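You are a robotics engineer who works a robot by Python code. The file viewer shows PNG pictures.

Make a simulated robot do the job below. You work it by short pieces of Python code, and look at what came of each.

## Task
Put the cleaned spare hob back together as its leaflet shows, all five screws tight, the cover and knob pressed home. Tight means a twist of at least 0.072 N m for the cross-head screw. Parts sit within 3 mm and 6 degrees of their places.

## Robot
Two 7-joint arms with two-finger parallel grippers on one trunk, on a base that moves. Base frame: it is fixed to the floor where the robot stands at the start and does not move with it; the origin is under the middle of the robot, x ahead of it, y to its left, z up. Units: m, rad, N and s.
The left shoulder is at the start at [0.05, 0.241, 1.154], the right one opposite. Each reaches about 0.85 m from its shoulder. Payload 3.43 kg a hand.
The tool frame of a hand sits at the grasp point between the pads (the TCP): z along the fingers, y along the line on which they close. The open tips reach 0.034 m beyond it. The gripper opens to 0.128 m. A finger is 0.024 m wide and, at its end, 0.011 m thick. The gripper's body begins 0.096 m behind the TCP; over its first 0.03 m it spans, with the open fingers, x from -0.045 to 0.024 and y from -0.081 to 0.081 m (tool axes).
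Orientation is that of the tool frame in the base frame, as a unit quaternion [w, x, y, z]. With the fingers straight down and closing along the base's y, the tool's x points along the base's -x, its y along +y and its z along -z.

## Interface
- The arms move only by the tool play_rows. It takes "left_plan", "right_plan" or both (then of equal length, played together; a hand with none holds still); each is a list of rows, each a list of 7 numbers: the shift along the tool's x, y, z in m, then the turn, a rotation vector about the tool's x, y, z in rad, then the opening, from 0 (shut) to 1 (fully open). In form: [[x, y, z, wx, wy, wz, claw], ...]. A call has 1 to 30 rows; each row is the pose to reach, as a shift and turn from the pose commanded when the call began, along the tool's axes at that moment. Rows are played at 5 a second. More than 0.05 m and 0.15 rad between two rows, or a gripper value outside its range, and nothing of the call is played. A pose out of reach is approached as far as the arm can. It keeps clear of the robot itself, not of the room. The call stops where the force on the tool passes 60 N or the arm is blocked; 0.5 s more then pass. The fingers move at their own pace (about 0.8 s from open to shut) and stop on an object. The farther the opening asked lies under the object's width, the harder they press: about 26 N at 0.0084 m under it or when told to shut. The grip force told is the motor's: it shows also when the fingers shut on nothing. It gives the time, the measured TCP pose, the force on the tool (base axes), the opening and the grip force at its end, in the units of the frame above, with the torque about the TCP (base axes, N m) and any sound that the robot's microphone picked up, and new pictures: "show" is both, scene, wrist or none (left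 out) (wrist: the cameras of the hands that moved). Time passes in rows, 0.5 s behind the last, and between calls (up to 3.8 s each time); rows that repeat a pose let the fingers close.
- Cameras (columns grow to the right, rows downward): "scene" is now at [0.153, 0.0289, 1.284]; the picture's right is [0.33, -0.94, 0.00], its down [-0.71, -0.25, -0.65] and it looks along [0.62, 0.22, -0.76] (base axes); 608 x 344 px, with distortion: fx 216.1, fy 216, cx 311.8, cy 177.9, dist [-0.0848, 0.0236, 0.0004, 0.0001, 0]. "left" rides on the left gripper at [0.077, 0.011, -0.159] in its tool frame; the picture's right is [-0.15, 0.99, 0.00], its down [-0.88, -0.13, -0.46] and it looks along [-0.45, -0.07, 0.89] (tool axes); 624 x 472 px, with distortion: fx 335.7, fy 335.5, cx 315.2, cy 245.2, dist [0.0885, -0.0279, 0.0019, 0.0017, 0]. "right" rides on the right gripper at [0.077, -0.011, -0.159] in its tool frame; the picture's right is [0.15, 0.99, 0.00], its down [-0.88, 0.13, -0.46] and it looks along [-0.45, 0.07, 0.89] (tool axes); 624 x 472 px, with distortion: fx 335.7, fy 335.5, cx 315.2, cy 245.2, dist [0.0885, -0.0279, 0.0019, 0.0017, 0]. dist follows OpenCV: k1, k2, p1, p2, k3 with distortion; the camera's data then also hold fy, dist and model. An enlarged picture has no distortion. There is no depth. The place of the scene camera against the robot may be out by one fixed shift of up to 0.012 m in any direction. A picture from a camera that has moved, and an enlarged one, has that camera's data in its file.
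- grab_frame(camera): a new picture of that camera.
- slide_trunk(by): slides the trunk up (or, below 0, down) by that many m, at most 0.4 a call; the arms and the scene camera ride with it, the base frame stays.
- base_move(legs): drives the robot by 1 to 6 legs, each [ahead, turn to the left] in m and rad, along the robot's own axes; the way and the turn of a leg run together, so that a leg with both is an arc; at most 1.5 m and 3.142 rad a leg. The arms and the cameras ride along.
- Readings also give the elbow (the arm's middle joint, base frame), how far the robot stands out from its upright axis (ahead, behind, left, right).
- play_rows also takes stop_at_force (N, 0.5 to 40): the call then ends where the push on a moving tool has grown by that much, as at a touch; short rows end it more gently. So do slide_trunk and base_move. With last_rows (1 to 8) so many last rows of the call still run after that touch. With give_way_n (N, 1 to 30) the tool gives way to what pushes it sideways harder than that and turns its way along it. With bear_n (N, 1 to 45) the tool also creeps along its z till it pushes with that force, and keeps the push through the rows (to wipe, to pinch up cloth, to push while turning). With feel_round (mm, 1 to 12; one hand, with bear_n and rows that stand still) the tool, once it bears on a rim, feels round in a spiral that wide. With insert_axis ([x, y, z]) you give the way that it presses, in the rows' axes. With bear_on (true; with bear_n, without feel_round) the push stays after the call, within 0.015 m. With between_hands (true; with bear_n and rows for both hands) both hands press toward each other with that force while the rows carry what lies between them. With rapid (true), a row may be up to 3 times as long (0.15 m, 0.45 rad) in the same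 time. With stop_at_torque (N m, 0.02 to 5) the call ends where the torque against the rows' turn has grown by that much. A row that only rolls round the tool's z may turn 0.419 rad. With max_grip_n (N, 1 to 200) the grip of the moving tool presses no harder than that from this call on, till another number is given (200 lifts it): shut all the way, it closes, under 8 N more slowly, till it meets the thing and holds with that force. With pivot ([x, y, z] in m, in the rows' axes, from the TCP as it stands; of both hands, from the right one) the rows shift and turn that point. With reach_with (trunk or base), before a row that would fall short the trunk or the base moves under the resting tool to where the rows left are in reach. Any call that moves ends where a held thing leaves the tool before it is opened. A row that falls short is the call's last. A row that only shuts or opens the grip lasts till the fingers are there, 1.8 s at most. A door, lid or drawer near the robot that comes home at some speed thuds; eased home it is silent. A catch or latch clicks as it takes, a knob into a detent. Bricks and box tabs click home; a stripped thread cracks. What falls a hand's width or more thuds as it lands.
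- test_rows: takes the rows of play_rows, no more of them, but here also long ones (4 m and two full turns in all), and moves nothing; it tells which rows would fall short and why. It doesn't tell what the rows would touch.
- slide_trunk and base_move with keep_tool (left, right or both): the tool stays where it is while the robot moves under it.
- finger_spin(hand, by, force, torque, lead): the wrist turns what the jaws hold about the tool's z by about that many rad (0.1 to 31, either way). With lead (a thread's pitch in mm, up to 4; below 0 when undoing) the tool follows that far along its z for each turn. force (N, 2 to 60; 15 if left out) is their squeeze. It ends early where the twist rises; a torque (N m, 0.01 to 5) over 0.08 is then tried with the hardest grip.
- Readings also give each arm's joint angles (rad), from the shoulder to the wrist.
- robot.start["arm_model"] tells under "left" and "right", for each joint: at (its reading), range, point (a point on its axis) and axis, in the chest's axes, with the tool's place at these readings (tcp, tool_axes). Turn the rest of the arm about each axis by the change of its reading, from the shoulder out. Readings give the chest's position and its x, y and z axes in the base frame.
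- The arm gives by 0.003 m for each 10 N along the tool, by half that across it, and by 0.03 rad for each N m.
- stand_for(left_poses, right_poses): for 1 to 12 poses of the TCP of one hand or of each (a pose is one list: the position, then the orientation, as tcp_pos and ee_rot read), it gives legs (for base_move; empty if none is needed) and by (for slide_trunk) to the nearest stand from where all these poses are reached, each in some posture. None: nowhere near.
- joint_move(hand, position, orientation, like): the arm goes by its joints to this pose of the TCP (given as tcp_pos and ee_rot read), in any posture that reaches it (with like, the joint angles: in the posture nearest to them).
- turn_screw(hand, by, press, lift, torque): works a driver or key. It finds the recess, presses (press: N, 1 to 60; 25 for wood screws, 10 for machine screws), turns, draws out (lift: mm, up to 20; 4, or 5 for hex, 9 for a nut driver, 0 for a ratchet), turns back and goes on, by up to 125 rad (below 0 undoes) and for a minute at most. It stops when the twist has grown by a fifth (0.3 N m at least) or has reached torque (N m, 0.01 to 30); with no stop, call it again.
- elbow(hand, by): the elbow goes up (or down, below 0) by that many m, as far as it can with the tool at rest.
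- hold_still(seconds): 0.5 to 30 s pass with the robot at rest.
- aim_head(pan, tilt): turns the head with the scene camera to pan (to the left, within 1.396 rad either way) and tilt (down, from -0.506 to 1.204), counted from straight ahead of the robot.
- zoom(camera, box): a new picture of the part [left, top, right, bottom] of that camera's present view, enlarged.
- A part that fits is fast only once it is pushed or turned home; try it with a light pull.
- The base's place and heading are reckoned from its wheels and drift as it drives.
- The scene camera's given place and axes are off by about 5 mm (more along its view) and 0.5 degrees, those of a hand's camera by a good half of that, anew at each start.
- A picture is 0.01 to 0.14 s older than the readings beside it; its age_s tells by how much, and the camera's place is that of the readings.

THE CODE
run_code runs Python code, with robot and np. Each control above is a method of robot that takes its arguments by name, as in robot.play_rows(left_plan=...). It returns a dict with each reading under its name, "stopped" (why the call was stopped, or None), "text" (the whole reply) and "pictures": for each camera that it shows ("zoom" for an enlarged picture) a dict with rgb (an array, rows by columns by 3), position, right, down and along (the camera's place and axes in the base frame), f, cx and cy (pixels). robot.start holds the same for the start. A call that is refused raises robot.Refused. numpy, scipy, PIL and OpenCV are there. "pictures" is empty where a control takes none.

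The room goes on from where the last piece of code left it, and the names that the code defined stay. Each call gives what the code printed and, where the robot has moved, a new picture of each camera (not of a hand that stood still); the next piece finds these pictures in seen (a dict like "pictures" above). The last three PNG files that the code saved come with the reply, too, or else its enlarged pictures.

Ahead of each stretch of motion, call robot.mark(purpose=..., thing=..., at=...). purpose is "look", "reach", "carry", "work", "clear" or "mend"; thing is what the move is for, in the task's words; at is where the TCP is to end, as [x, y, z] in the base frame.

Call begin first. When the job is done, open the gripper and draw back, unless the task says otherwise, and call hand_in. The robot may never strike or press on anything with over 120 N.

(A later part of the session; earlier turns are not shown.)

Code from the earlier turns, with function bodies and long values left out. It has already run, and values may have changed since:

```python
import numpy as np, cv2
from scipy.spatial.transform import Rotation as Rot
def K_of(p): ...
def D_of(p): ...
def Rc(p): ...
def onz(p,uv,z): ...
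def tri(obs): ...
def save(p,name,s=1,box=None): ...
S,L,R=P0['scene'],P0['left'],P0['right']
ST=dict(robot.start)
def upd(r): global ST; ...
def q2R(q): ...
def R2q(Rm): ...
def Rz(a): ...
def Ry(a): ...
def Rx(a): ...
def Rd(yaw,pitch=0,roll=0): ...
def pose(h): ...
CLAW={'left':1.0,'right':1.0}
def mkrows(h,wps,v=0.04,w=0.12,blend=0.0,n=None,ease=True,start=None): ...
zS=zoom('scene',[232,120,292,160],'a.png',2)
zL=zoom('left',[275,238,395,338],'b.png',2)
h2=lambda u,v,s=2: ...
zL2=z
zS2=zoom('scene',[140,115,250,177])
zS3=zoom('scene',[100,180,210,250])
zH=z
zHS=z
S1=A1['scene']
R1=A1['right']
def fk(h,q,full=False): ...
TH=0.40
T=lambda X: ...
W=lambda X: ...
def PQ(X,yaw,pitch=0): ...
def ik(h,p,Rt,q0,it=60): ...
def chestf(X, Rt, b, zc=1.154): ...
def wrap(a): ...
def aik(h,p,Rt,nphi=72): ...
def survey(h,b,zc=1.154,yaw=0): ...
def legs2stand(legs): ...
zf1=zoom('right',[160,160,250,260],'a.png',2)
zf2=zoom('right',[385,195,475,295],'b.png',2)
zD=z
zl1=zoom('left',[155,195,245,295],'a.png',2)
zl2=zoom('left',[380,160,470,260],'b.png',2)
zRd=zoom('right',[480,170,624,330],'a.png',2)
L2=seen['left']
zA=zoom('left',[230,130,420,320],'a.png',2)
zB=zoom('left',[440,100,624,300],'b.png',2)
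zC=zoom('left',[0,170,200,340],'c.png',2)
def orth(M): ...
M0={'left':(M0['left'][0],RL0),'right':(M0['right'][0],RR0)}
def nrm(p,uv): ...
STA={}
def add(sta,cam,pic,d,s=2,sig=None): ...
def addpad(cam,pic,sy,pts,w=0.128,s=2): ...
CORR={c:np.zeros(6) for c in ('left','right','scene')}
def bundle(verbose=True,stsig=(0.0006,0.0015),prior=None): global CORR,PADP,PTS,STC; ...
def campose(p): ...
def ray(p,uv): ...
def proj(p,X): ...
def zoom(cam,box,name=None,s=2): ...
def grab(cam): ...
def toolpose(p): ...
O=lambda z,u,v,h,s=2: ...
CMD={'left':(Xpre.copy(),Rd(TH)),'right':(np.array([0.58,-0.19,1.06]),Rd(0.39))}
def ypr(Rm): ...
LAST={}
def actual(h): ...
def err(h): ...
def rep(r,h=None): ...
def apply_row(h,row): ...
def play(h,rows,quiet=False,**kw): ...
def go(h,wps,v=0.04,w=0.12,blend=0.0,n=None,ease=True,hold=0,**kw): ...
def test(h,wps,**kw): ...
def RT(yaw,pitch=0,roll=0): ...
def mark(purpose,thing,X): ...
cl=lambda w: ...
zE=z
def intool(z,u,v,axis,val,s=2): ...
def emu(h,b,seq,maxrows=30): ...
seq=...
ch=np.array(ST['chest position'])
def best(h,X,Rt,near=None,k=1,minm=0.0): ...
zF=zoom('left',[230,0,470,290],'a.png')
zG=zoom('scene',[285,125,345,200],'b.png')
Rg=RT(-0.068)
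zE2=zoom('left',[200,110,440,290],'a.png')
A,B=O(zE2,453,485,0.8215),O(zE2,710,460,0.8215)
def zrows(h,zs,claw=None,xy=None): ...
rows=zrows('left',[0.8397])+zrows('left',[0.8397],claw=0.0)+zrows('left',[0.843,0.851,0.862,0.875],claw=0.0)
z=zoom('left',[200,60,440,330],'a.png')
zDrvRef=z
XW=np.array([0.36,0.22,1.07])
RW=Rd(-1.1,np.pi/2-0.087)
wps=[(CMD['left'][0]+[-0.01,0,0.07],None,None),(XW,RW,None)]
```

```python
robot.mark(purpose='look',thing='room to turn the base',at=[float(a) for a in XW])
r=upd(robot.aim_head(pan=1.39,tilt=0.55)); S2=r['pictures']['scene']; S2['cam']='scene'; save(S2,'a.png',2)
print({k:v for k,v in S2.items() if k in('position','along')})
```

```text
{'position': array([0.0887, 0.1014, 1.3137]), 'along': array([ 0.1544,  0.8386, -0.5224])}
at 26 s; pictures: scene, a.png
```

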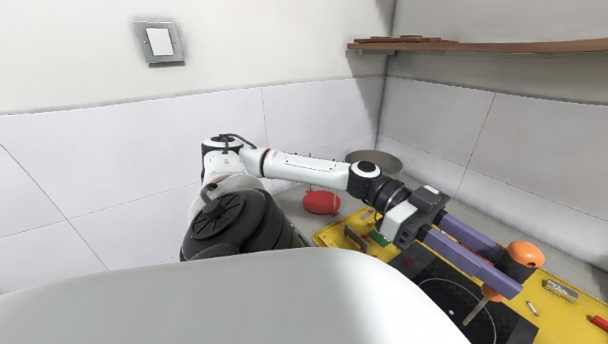

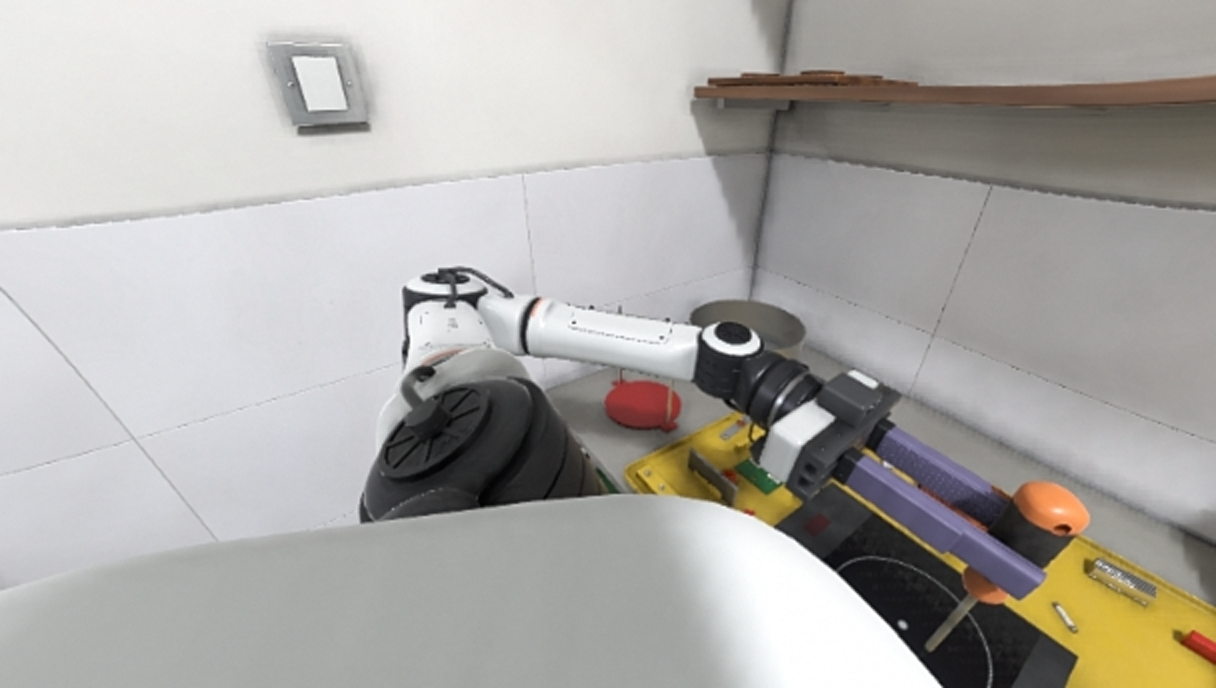

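```python
def onplane(p,uv,axis,val):
    o,d=ray(p,uv); o=T(o);d=T(d); return o+d*(val-o[axis])/d[axis]
print('wall foot',[T(onz(S2,uv,0.803)) for uv in [(276,192),(305,181)]])
print('wall foot S1',[T(onz(S1,uv,0.803)) for uv in [(20,222),(70,168),(250,105),(150,108)]])
for uv in [(395,52),(386,76),(378,134)]: print('corner line',onplane(S2,uv,1,0.735))
print('shelf front end',onplane(S2,(347,49),1,0.735),'switch',onplane(S2,(160,44),1,0.735))
Lw=LAST['left']
for uv in [(434,228),(520,310),(545,207)]: print('shelf from L',onplane(Lw,uv,2,1.385))
print('rod top',tri([(S1,(58,158)),(S2,(336,160))]),T(tri([(S1,(58,158)),(S2,(336,160))])[0]))
print('leaflet top',T(tri([(S1,(448,39)),(Lw,(520,102))])[0]))
```

```text
wall foot [array([0.3997, 0.7377, 0.803 ]), array([0.5441, 0.7422, 0.803 ])]
wall foot S1 [array([0.4677, 0.7352, 0.803 ]), array([0.671 , 0.7446, 0.803 ]), array([0.9992, 0.1688, 0.803 ]), array([1.0299, 0.6228, 0.803 ])]
corner line [1.0176 0.735  1.3094]
corner line [0.9793 0.735  1.2118]
corner line [0.9835 0.735  0.935 ]
shelf front end [0.7349 0.735  1.3179] switch [0.1417 0.735  1.3388]
shelf from L [ 0.7821 -0.7147  1.385 ]
shelf from L [ 0.7537 -0.2718  1.385 ]
shelf from L [ 1.1213 -0.7426  1.385 ]
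rod top (array([0.2875, 0.7113, 0.9763]), [0.0143, 0.0143]) [0.5418 0.5432 0.9763]
leaflet top [ 0.9094 -0.5545  1.0708]
at 26 s; pictures: none, as the robot has not moved
```

```python
zs1=zoom('scene',[330,20,608,110],'a.png')
zs2=zoom('left',[410,180,624,345],'b.png')
zs3=zoom('left',[440,0,624,140],'c.png')
```

```text
at 26 s; pictures: a.png, b.png, c.png
```

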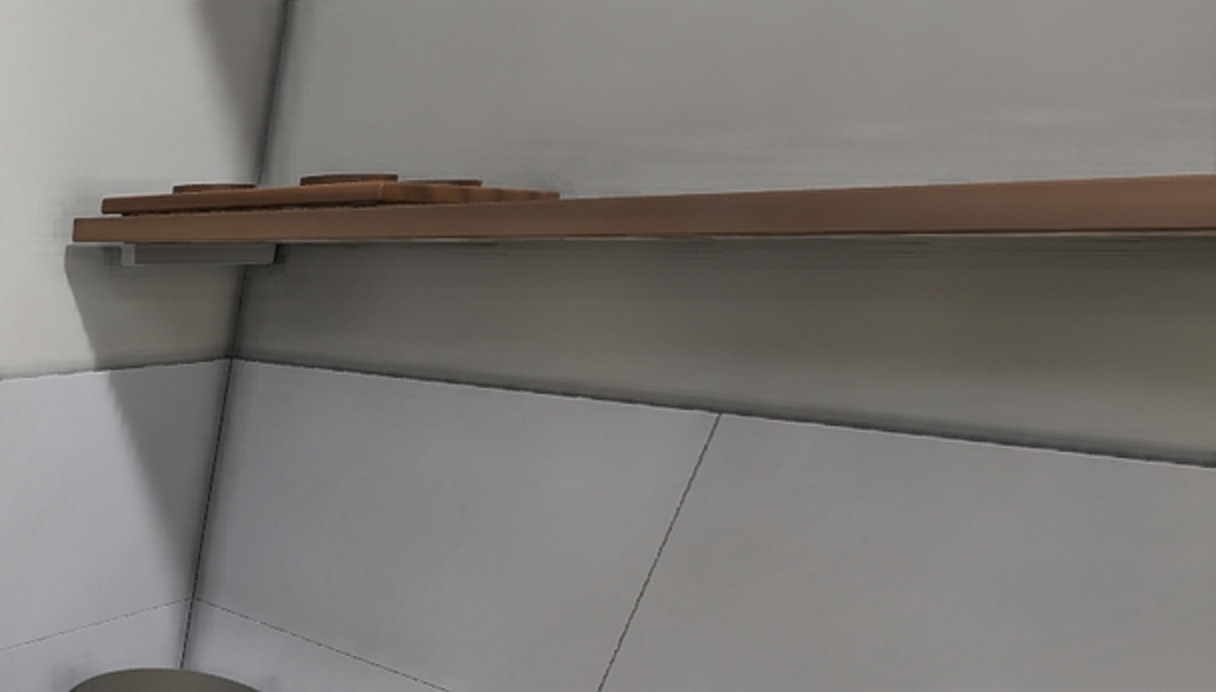

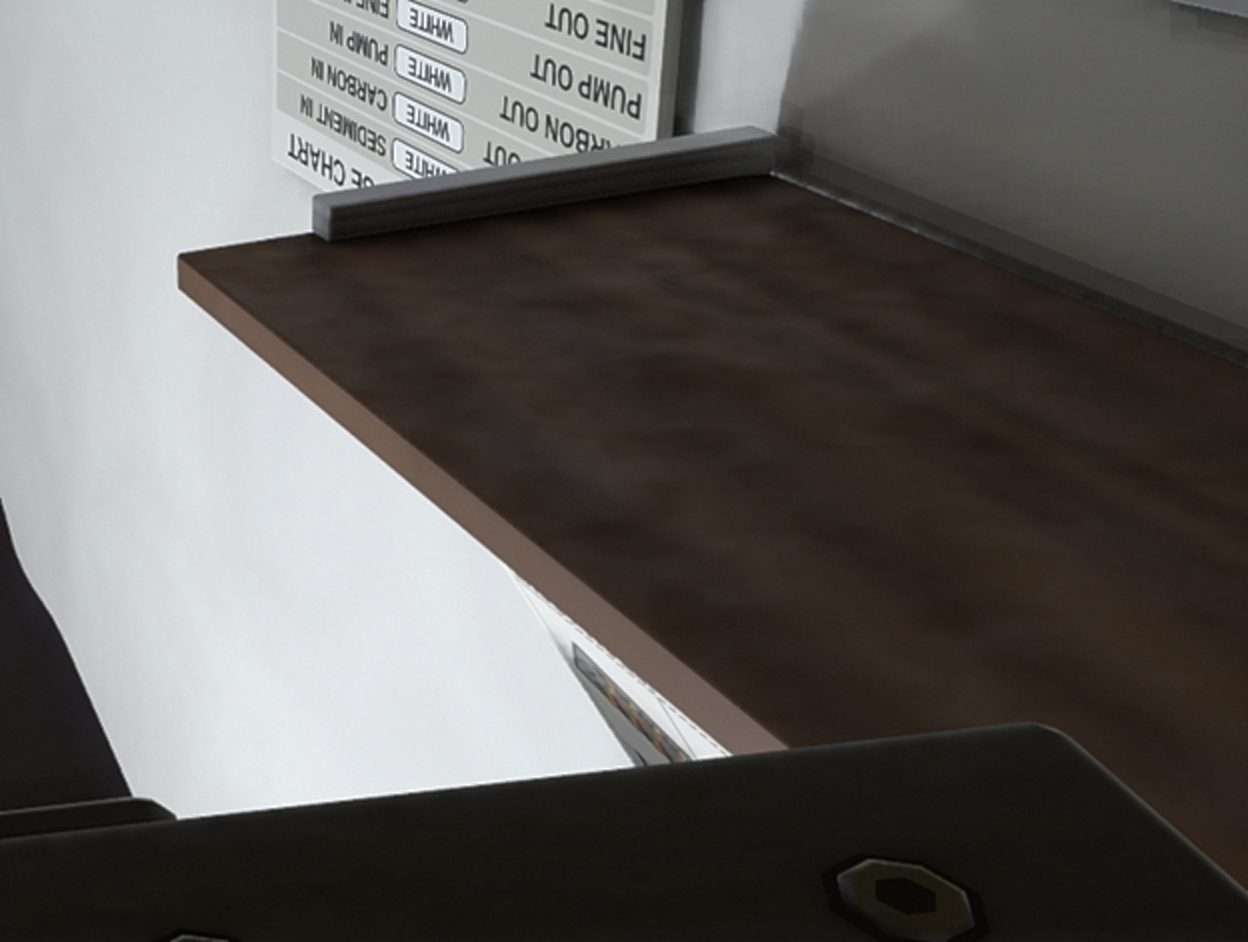

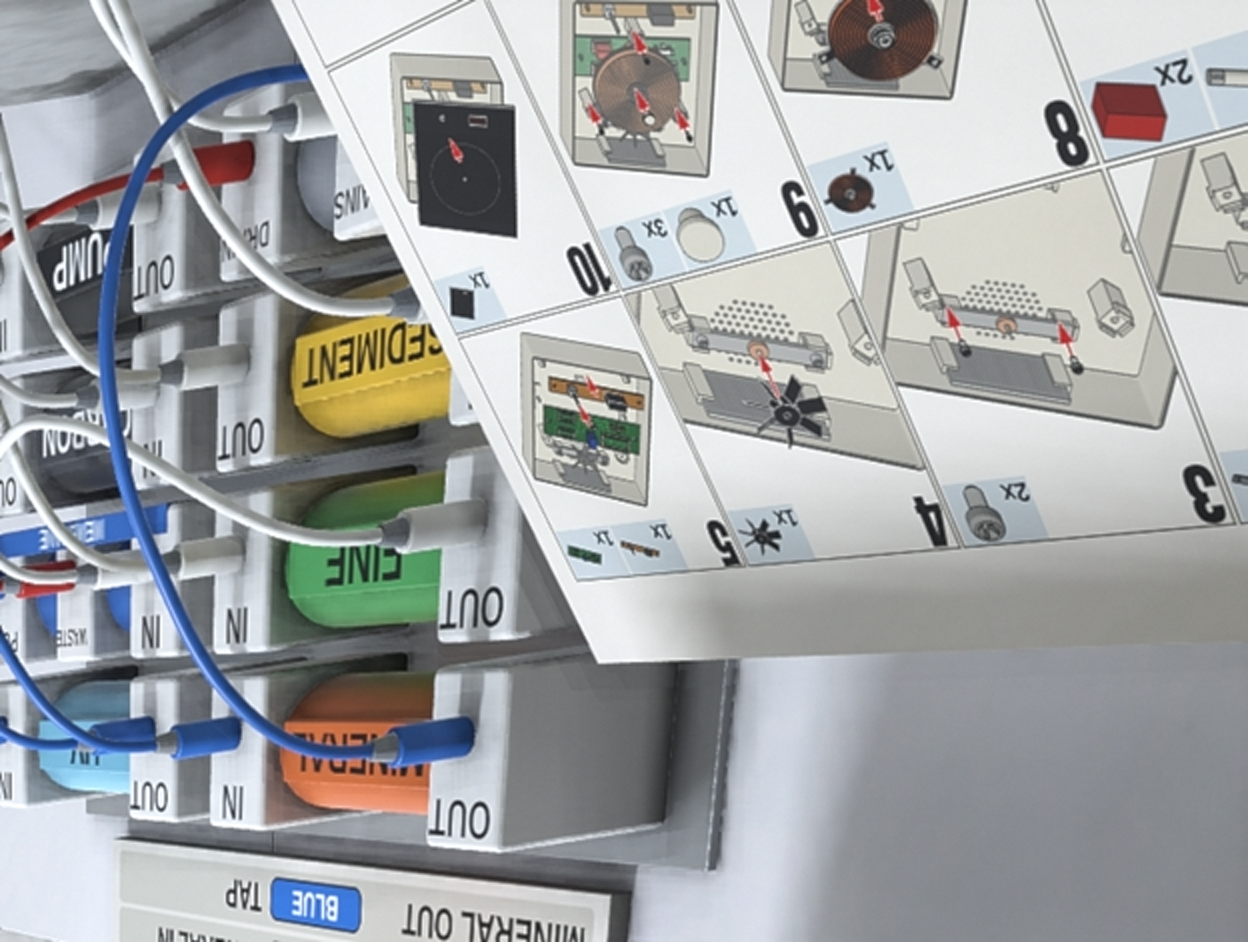

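```python
def plane(p,a,b):
    o,d1=ray(p,h2(*a));_,d2=ray(p,h2(*b)); n=np.cross(d1,d2); n/=np.linalg.norm(n); return T(n),T(n)@T(o)
n1,c1=plane(zs1,(73,241),(1210,229)); n2,c2=plane(zs2,(180,255),(790,745))
for v in (-0.4,0,0.4): print(v,np.linalg.solve([[n1[0],n1[2]],[n2[0],n2[2]]],[c1-n1[1]*v,c2-n2[1]*v]))
print('shelf back',onplane(zs2,h2(775,176),2,1.312))
print('leaflet top',T(tri([(S1,(448,39)),(zs3,h2(598,662))])[0]))
qR=np.array(ST['right_joint angles']); XR=np.array([0.44,-0.38,1.03]); RRr=Rd(-1.3)
c=best('right',XR,RRr,np.array([1.8,0.9,-1.7,1.5,1.7,-1.5,1.8]),1,0.3)[0]; print(c); qR1=c[1]
for t in np.linspace(0,1,9):
    p,Rt,pts,_=fk('right',qR+(qR1-qR)*t,True); print('   ',T(p+ch),Rt[:,2].round(2),T(pts[3]+ch))
```

```text
-0.4 [0.7273 1.3223]
0 [0.7242 1.3213]
0.4 [0.7211 1.3203]
shelf back [ 0.9645 -0.5267  1.312 ]
leaflet top [ 0.9307 -0.5667  1.068 ]
(np.float64(0.30394364036906785), array([ 2.1127,  1.1547, -1.9056,  1.7166,  1.805 , -1.7032,  1.8421]), array([ 0.1755, -0.517 ,  0.0679]))
    [ 0.4595 -0.3986  1.0612] [-0. -0. -1.] [ 0.1694 -0.4479  1.2364]
    [ 0.5119 -0.3191  1.1013] [ 0.12  0.52 -0.85] [ 0.147  -0.4673  1.2415]
    [ 0.5536 -0.2837  1.1951] [ 0.28  0.84 -0.45] [ 0.1229 -0.4847  1.245 ]
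    [ 0.5828 -0.3244  1.2927] [ 0.53  0.85 -0.04] [ 0.0974 -0.5     1.2467]
    [ 0.5923 -0.4274  1.3362] [0.81 0.57 0.16] [ 0.0709 -0.5132  1.2465]
    [ 0.5692 -0.5404  1.2961] [0.98 0.19 0.01] [ 0.0436 -0.5242  1.2442]
    [ 0.503  -0.6038  1.1924] [ 0.91 -0.07 -0.4 ] [ 0.0159 -0.5329  1.2399]
    [ 0.3939 -0.5896  1.0843] [ 0.55 -0.11 -0.83] [-0.0119 -0.5393  1.2334]
    [ 0.2571 -0.5209  1.033 ] [ 0. -0. -1.] [-0.0394 -0.5434  1.2247]
at 26 s; pictures: none, as the robot has not moved
```

```python
mark('reach','fan bracket',W([0.622,0.436,0.84]))
r=upd(robot.joint_move(hand='right',position=[float(a) for a in XR],orientation=R2q(RRr),like=[float(a) for a in qR1])); CMD['right']=(XR.copy(),RRr); rep(r,'right'); err('right')
for b in [(0.07,0.06,0.6),(0.07,0.05,0.7),(0.07,0.04,0.8),(0.07,0.03,0.9),(0.07,0.02,1.0)]: emu('right',b,seq)
```

```text
right F [-0.6  0.2  0.1] M [-0.02  0.02 -0.01] w 0.128 g 0.1
  t 33.1 stopped: None | 
  right actual(table) [ 0.2564 -0.5206  1.0295] ypr [-1.7003 -0.0017  0.0002]  err mm [-0.94  0.71 -0.53] mrad [ 1.7 -0.4 -0.3] q [ 2.06  1.16 -1.82  1.71  1.79 -1.74  1.85]
(0.07, 0.06, 0.6) every row is in reach
(0.07, 0.05, 0.7) right hand would fall short: row 6, 7, 8 (row 6: joint 2, 6 at its end (1 is at the shoulder); short by 0.025 m and 0.0 rad; another posture of the arm reaches the last pose; with reach_with the robot looks for a place from which the rows are in reach)
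(0.07, 0.04, 0.8) right hand would fall short: row 6, 7, 8 (row 6: joint 2, 6 at its end (1 is at the shoulder); short by 0.066 m and 0.0 rad; another posture of the arm reaches the last pose; with reach_with the robot looks for a place from which the rows are in reach)
(0.07, 0.03, 0.9) right hand would fall short: row 6, 7, 8, 9, 13, 14, 15, 16 (row 6: joint 2, 5 at its end (1 is at the shoulder); short by 0.066 m and 0.0 rad; another posture of the arm reaches the last pose; with reach_with the robot looks for a place from which the rows are in reach)
(0.07, 0.02, 1.0) right hand would fall short: row 6, 7, 8, 9, 13, 14, 15, 16 (row 6: joint 2, 5 at its end (1 is at the shoulder); short by 0.092 m and 0.0 rad; another posture of the arm reaches the last pose; with reach_with the robot looks for a place from which the rows are in reach)
at 33 s; pictures: scene, right
```

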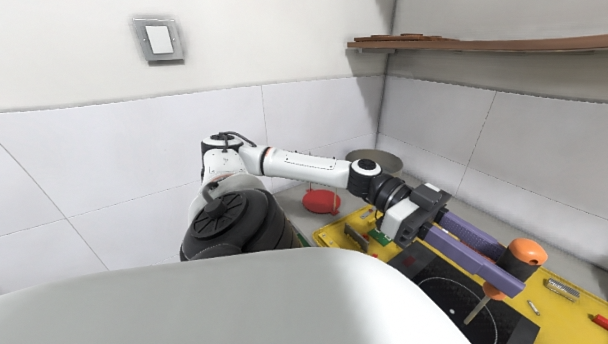

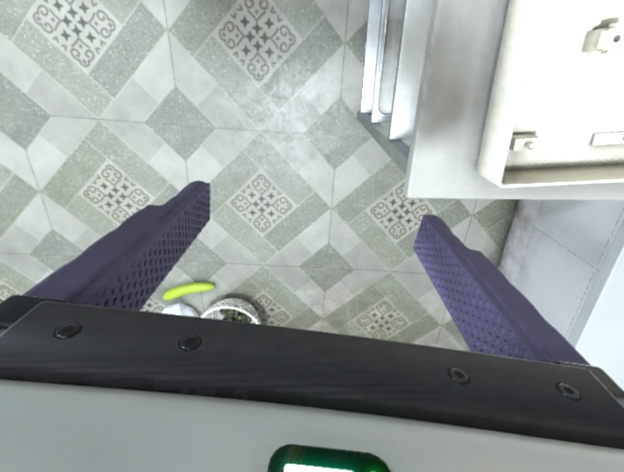

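```python
Rw_=LAST['right']
for a,b in [((362,113),(405,288)),((390,141),(447,251)),((407,197),(506,225))]:
    X,e=tri([(Rw_,a),(S1,b)]); print('shelf/table corner',T(X),e)
legs=[[0.0,0.64],[0.106,0.86]]; print(legs2stand(legs))
mark('reach','fan bracket',W([0.622,0.436,0.84]))
def chest_frame():
    x,y,hd=ST['robot x, y, heading']; return np.array([x,y,0]),Rz(hd)
def base(legs,**kw):
    p0,Q0=chest_frame(); r=upd(robot.base_move(legs=legs,**kw)); p1,Q1=chest_frame()
    for h in CMD: CMD[h]=(p1+Q1@Q0.T@(CMD[h][0]-p0),Q1@Q0.T@CMD[h][1])
    rep(r); print('stand',T(p1),ST['robot x, y, heading'][2]-TH,ST['chest position']); err('right'); err('left'); return r
r=base(legs)
```

```text
shelf/table corner [ 0.394  -0.5493  0.066 ] [0.0041, 0.0041]
shelf/table corner [ 0.3976 -0.5496  0.542 ] [0.0045, 0.0045]
shelf/table corner [ 0.3674 -0.5729  0.7966] [0.0001, 0.0001]
(np.float64(0.077), np.float64(0.065), 1.101)
left F [-0.2 -0.6 -1.3] M [0.02 0.   0.  ] w 0.033 g 25.5
right F [-0.2  0.1  0.3] M [-0.01  0.    0.  ] w 0.128 g 0.1
  t 37.8 stopped: None | 
stand [0.0818 0.0658 0.    ] 1.113 [0.0501, 0.0926, 1.148]
  right actual(table) [0.6154 0.2932 1.0305] ypr [-0.1812 -0.0025 -0.0006]  err mm [-3.41 -2.02  0.5 ] mrad [-0.1  2.5  6.8] q [ 2.05  1.16 -1.82  1.71  1.79 -1.74  1.85]
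  left actual(table) [0.0418 0.4838 1.0708] ypr [ 0.0593  1.4824 -0.0321]  err mm [-3.68 -5.45  0.78] mrad [-2.9  1.3 15.4] q [ 1.91  1.9  -2.07  2.32  2.87 -0.64 -1.54]
at 38 s; pictures: scene, right, left
```

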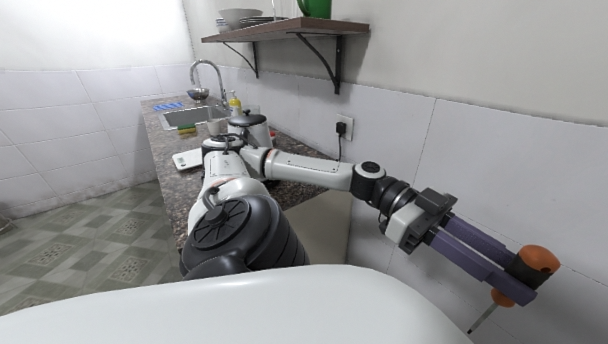

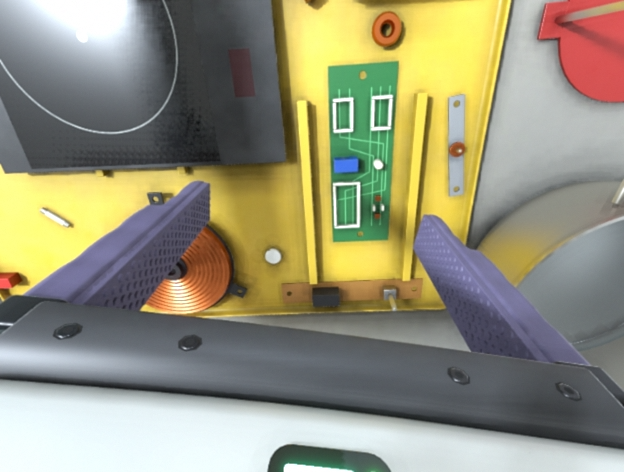

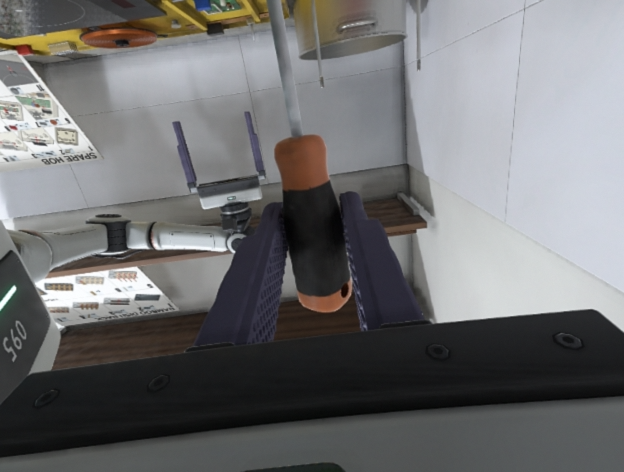

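```python
from scipy.ndimage import map_coordinates, gaussian_filter
from scipy.optimize import minimize
# everything in the bundle goes to table axes; each stand has its own shift and turn
OFF=np.zeros(3)
def T(X): return Rz(-TH)@(np.array(X,float)-OFF)
def W(X): return Rz(TH)@np.array(X,float)+OFF
def Tv(X): return Rz(-TH)@np.array(X,float)
STA={k:(c,T(p),Rz(-TH)@Q,0) for k,(c,p,Q) in STA.items()}
PTS={k:T(X) for k,X in PTS.items()}
EPOCH=1
def tag(z,cam):
    z['cam']=cam; z['P']=T(z['position']); z['Q']=Rz(-TH)@orth(Rc(z)); z['ep']=EPOCH; return z
def campose(p):
    c=CORR[p['cam']]; return p['P']+p['Q']@c[:3],p['Q']@Rot.from_rotvec(c[3:]).as_matrix()
def toolT(p):
    t,Q0=M0[p['cam']]; Rt=p['Q']@Q0.T; return p['P']-Rt@t,Rt
for z_ in (S,S1,S2,zS,zS2,zS3,zD,zHS,L,zL,zL2,zl1,zl2,L2,zA,zB,zC,R,R1,zH,zRd,zf1,zf2,zE,zE2,zF,zG,Rw_,zDrvRef): tag(z_,z_['cam']); z_['ep']=0
OVR={}  # located pose of a camera while the robot rests: cam -> (t, P, Q)
def fixup(z):
    o=OVR.get(z['cam'])
    if o is not None and o[0]==ST['t']: z['P'],z['Q']=o[1],o[2]
    return z
def zoom(cam,box,name=None,s=2):
    z=fixup(tag(robot.zoom(camera=cam,box=[float(b) for b in box])['pictures']['zoom'],cam))
    if name: save(z,name,s)
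    return z
def grab(cam): return fixup(tag(robot.grab_frame(camera=cam)['pictures'][cam],cam))
O=lambda z,u,v,h,s=2: onz(z,h2(u,v,s),h)     # rays are in table axes from here on
def zoomat(cam,X,half=52,name=None,s=2):
    f=grab(cam) if LAST.get(cam,{}).get('t')!=ST['t'] else fixup(LAST[cam]); f['t']=ST['t']; LAST[cam]=f
    H,Wd=f['rgb'].shape[:2]; u,v=proj(f,X); hh=half*H/Wd
    u=np.clip(u,half,Wd-half); v=np.clip(v,hh,H-hh)
    return zoom(cam,[u-half,v-hh,u+half,v+hh],name,s)
def ortho(p,C,hu,hv,res=0.0001,yaw=0):
    "top view of the plane z=C[2]; up = +u, left = +v"
    a=np.arange(hu,-hu,-res)-res/2;b=np.arange(hv,-hv,-res)-res/2; A,B=np.meshgrid(a,b,indexing='ij')
    X=np.stack([A,B,0*A],-1).reshape(-1,3)@Rz(yaw).T+C; P,Q=campose(p); Y=(X-P)@Q
    if 'dist' in p: uv=proj(p,X)
    else: uv=Y[:,:2]/Y[:,2:]*p['f']+[p['cx'],p['cy']]
    uv=uv.reshape(A.shape+(2,)).astype(np.float32); return cv2.remap(p['rgb'],uv[...,0],uv[...,1],cv2.INTER_CUBIC)
def circ(p,C,r,search=0.004,dr=0.0005,arc=None,res=0.00005):
    C=np.array(C,float); h=r+dr+search+0.001; im=ortho(p,C,h,h,res); g=gaussian_filter(im.astype(float),(1.5,1.5,0)); n=im.shape[0]; c0=(n-1)/2
    th=np.linspace(0,2*np.pi,72,endpoint=False) if arc is None else np.linspace(arc[0],arc[1],48)
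    du,dv=np.cos(th),np.sin(th)
    def sc(x):
        x=np.atleast_2d(x); out=0
        I=[np.stack([map_coordinates(g[...,k],[c0-(x[:,:1]+(x[:,2:]+e)*du)/res,c0-(x[:,1:2]+(x[:,2:]+e)*dv)/res],order=1) for k in range(3)],-1) for e in (-0.00015,0.00015)]
        return np.sqrt(np.linalg.norm(I[0]-I[1],axis=-1)).mean(1)
    gs=np.arange(-search,search+1e-9,0.00015); G=np.array([[a,b,c] for a in gs for b in gs for c in np.arange(r-dr,r+dr+1e-9,0.00025)])
    x=G[np.argmax(sc(G))]; s=minimize(lambda y:-sc(y*1e-3)[0],x*1e3,method='Nelder-Mead',options={'xatol':0.005,'fatol':1e-4,'initial_simplex':x*1e3+np.vstack([np.zeros(3),0.1*np.eye(3)])}); x=s.x*1e-3
    X=C+[x[0],x[1],0]; v=im.copy(); cv2.circle(v,(int((c0-x[1]/res)*16),int((c0-x[0]/res)*16)),int(x[2]/res*16),(255,0,255),1,cv2.LINE_AA,4)
    return X,x[2],-s.fun,v
def montage(ims,name,labels=None,sz=240,cols=5):
    t=[]
    for i,im in enumerate(ims):
        im=cv2.resize(im,(sz,sz),interpolation=cv2.INTER_AREA)
        if labels: cv2.putText(im,labels[i],(3,14),cv2.FONT_HERSHEY_SIMPLEX,0.5,(255,0,0),1)
        t.append(im)
    while len(t)%cols and len(t)>cols: t.append(np.zeros_like(t[0]))
    save(np.vstack([np.hstack(t[i:i+cols]) for i in range(0,len(t),cols)]),name)
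def feats(cam,spec,search=0.004,name='f.png',sta=None):
    "spec: name -> radius or (X, radius); finds circles, returns name -> (pic, uv, X on its plane)"
    out={};ims=[]
    for n,s in spec.items():
        X0,r=(PTS[n],s) if np.isscalar(s) else s
        z=zoomat(cam,X0); X,rr,q,v=circ(z,X0,r,search); out[n]=(z,proj(z,X),X); ims.append(v)
        print('  %-10s %s d=%s r=%.2f q=%.1f'%(n,X,((X-X0)[:2]*1000).round(2),rr*1000,q))
    if name: montage(ims,name,list(spec))
    return out
F1=feats('right',{'mbHnear':0.0032,'brkHnear':0.0028,'brkHfar':0.0028,'dispHR':0.0032,'dispHL':0.0032,'tabF':0.0028,'tabL':0.0028,'capTop':0.009},search=0.008)
z=zoom('left',[30,0,170,70],'a.png')
```

```text
mbHnear    [0.5406 0.3415 0.8085] d=[-3.62  8.36] r=3.50 q=7.2
  brkHnear   [0.571  0.4379 0.8093] d=[-5.82  8.23] r=2.94 q=7.2
  brkHfar    [0.6671 0.4494 0.8087] d=[-1.28  6.92] r=3.42 q=3.9
  dispHR     [0.8026 0.2434 0.8064] d=[-4.59  7.36] r=3.38 q=2.4
  dispHL     [0.8005 0.3979 0.807 ] d=[-5.9  -8.27] r=2.48 q=3.3
  tabF       [0.6537 0.1018 0.8187] d=[-6.23  6.02] r=2.27 q=5.0
  tabL       [0.7961 0.174  0.8181] d=[3.17 2.38] r=2.61 q=3.4
  capTop     [0.7414 0.2291 0.8145] d=[-2.29  7.75] r=9.03 q=2.4
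at 38 s; pictures: f.png, a.png
```

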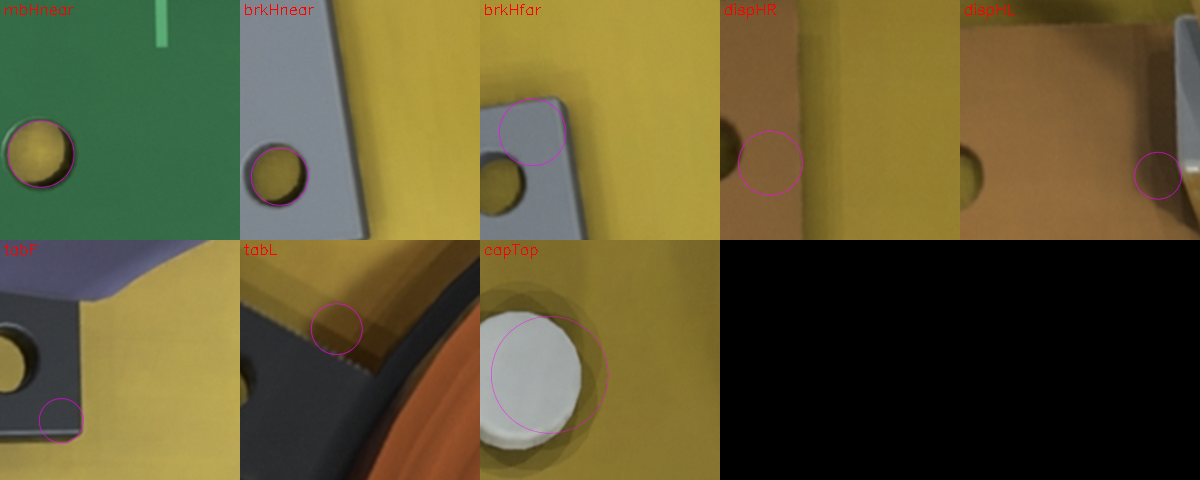

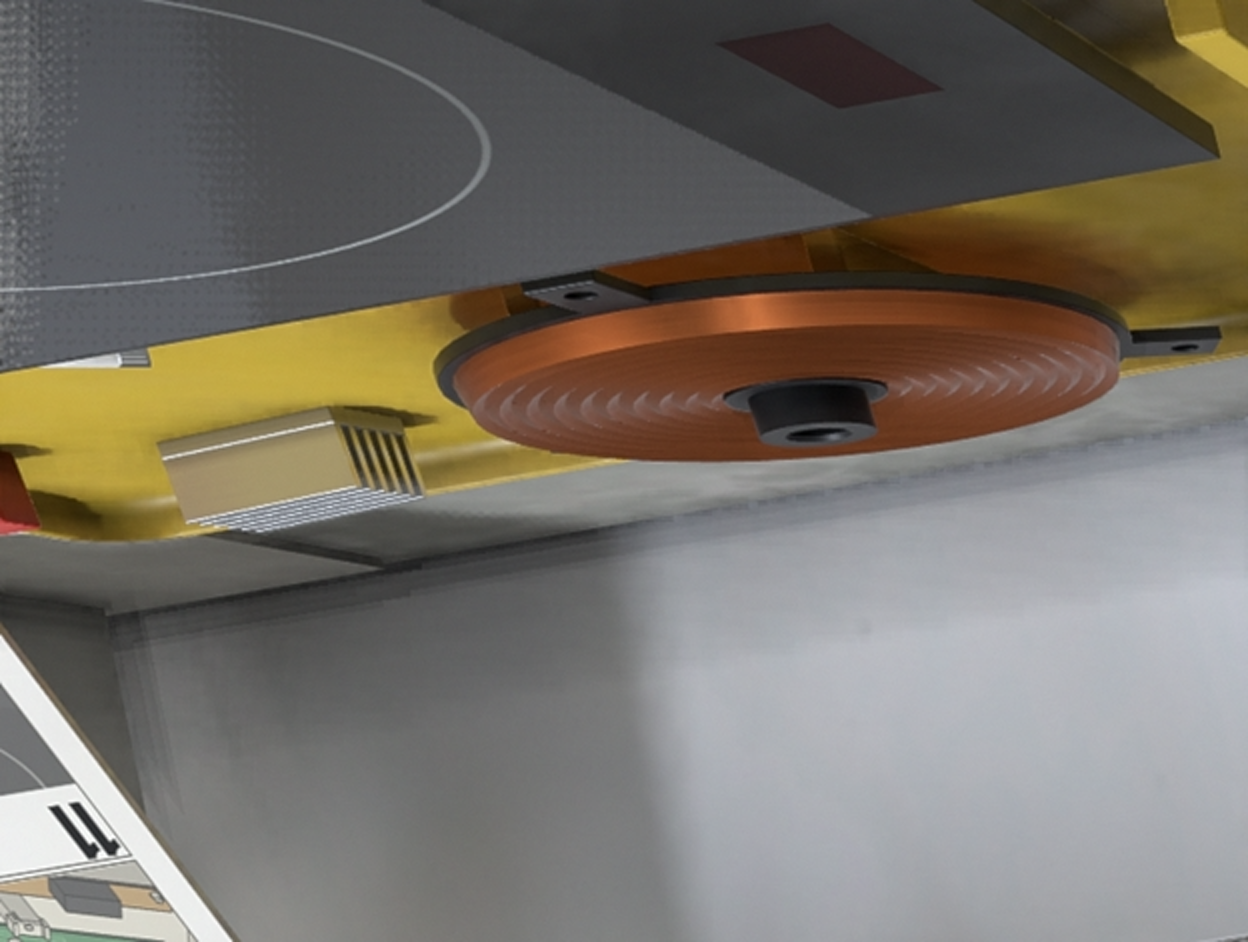

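```python
z=zoom('left',[70,10,150,50]); im=z['rgb'].astype(float)/255; save((np.clip(im**0.55,0,1)*255).astype(np.uint8)[90:340],'a.png',2)
z=zoom('right',[460,160,624,330],'b.png',1)
z=zoom('scene',[130,0,380,190],'c.png',2)
```

```text
at 38 s; pictures: a.png, b.png, c.png
```

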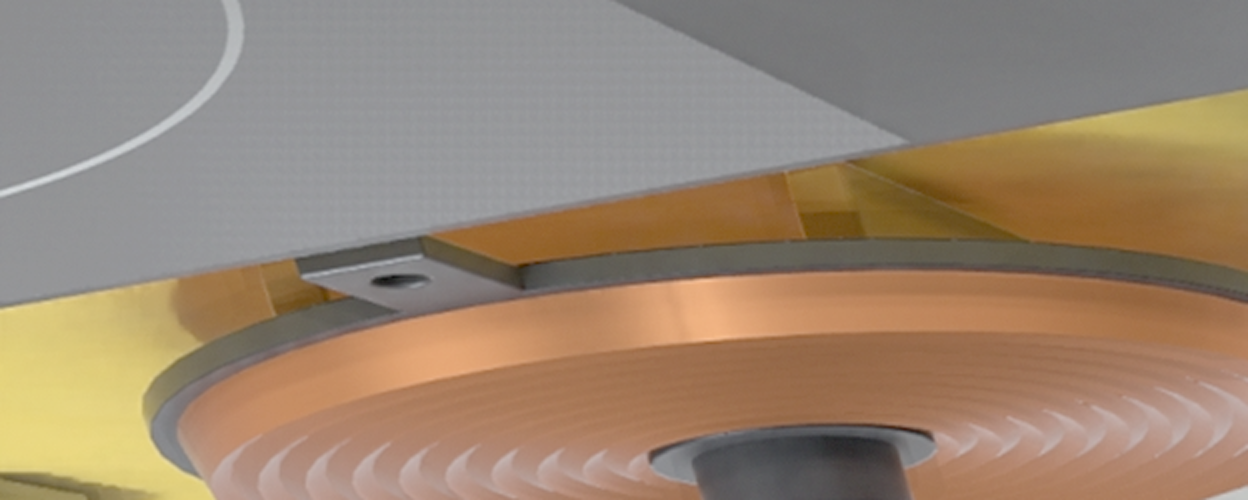

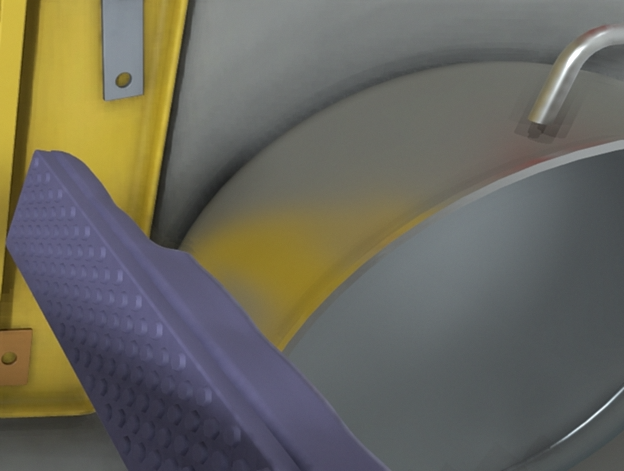

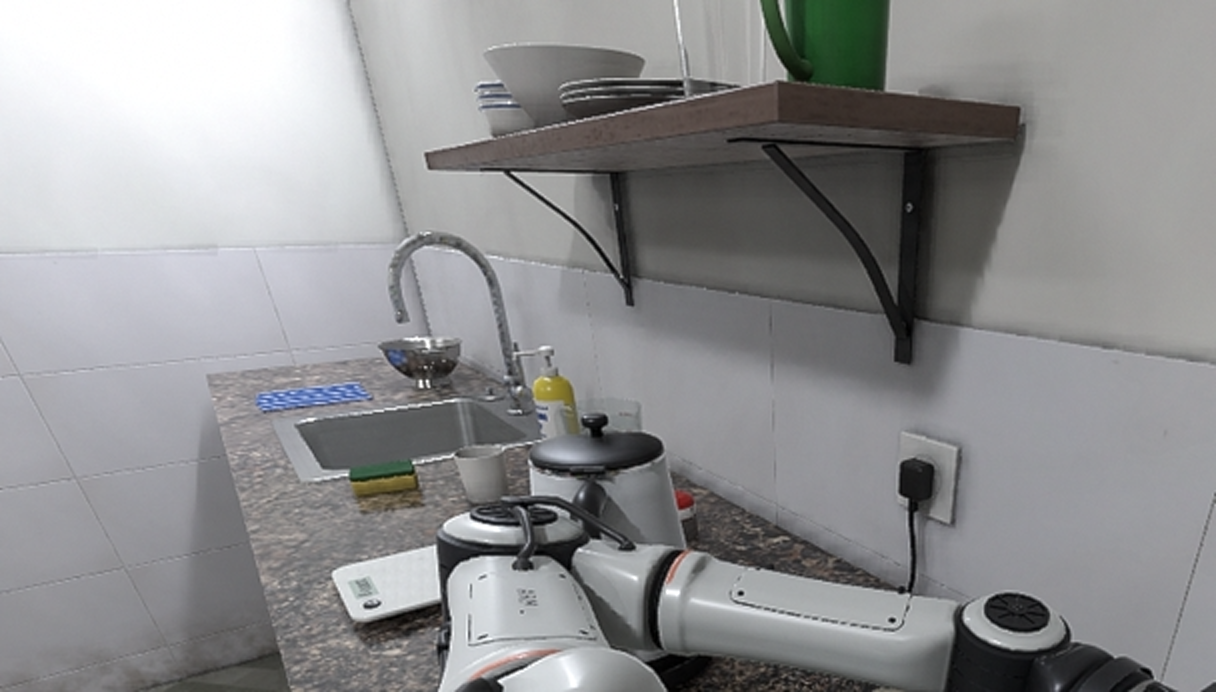

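```python
a=zoom('scene',[135,75,285,205])['rgb']; b=zoom('scene',[0,150,200,290])['rgb']
c=zoom('left',[150,0,450,130])['rgb']; d=zoom('right',[0,0,330,250])['rgb']
save(np.hstack([a,b]),'a.png'); save(np.hstack([c,d]),'b.png')
```

```text
at 38 s; pictures: a.png, b.png
```

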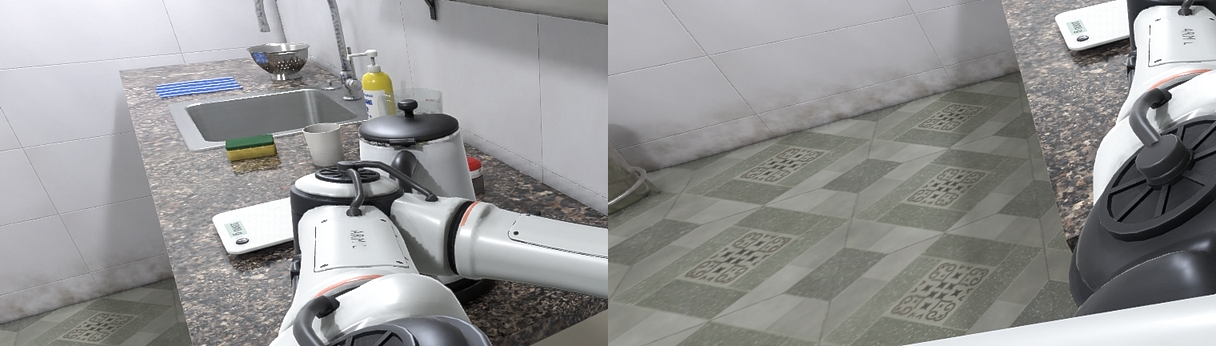

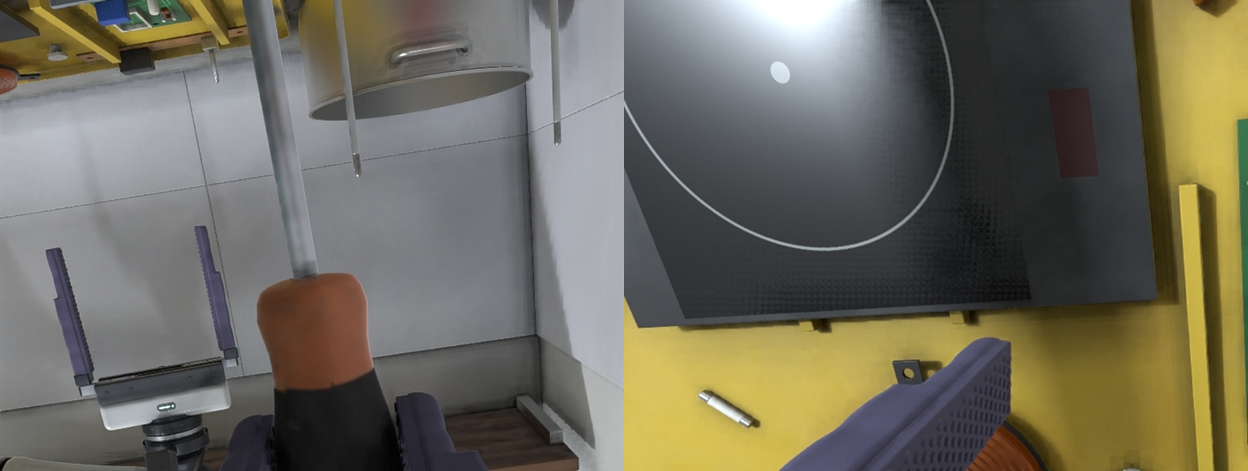

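```python
def rigid2(A,B):
    "turn a and shift t with B = Rz(a) A + t"
    A=np.array(A)[:,:2];B=np.array(B)[:,:2];ca,cb=A.mean(0),B.mean(0);H=(A-ca).T@(B-cb); a=np.arctan2(H[0,1]-H[1,0],H[0,0]+H[1,1]) if len(A)>1 else 0.
    t=cb-Rz(a)[:2,:2]@ca; return a,np.r_[t,0],(A@Rz(a)[:2,:2].T+t-B)
def shiftframe(a,t):
    "table coordinates become Rz(a) X + t"
    global TH,OFF
    TH=TH-a; OFF=OFF-Rz(TH)@t; LAST.clear(); OVR.clear()
shiftframe(0,np.array([0.0058,-0.010,0]))
spec={'mbHnear':0.0033,'brkHnear':0.0029,'brkHfar':0.0029,'dispHR':0.0033,'dispHL':0.0033,'tabF':0.0029,'tabL':0.0029,'capTop':0.008}
F1=feats('right',spec,search=0.006)
a,t,e=rigid2([F1[n][2] for n in F1],[PTS[n] for n in F1]); print(a,t,(e*1000).round(2))
```

```text
mbHnear    [0.5468 0.3322 0.8085] d=[ 2.56 -1.  ] r=3.22 q=7.3
  brkHnear   [0.577  0.4284 0.8093] d=[ 0.15 -1.31] r=3.28 q=9.3
  brkHfar    [0.6675 0.4433 0.8087] d=[-0.88  0.77] r=3.31 q=8.6
  dispHR     [0.81   0.2402 0.8064] d=[2.77 4.12] r=3.65 q=6.9
  dispHL     [0.8061 0.41   0.807 ] d=[-0.31  3.9 ] r=3.73 q=6.0
  tabF       [0.6653 0.0982 0.8187] d=[5.32 2.38] r=2.71 q=8.1
  tabL       [0.7957 0.176  0.8181] d=[2.82 4.35] r=2.63 q=5.0
  capTop     [0.747  0.2241 0.8145] d=[3.32 2.68] r=9.87 q=7.7
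-0.01767700719130285 [-0.0071  0.0105  0.    ] [[ 1.29 -0.25]
 [ 0.57 -1.11]
 [-0.2  -0.63]
 [-0.17  0.23]
 [-0.24  0.05]
 [-0.1   1.08]
 [-1.25  0.72]
 [ 0.1  -0.09]]
at 38 s; pictures: f.png
```

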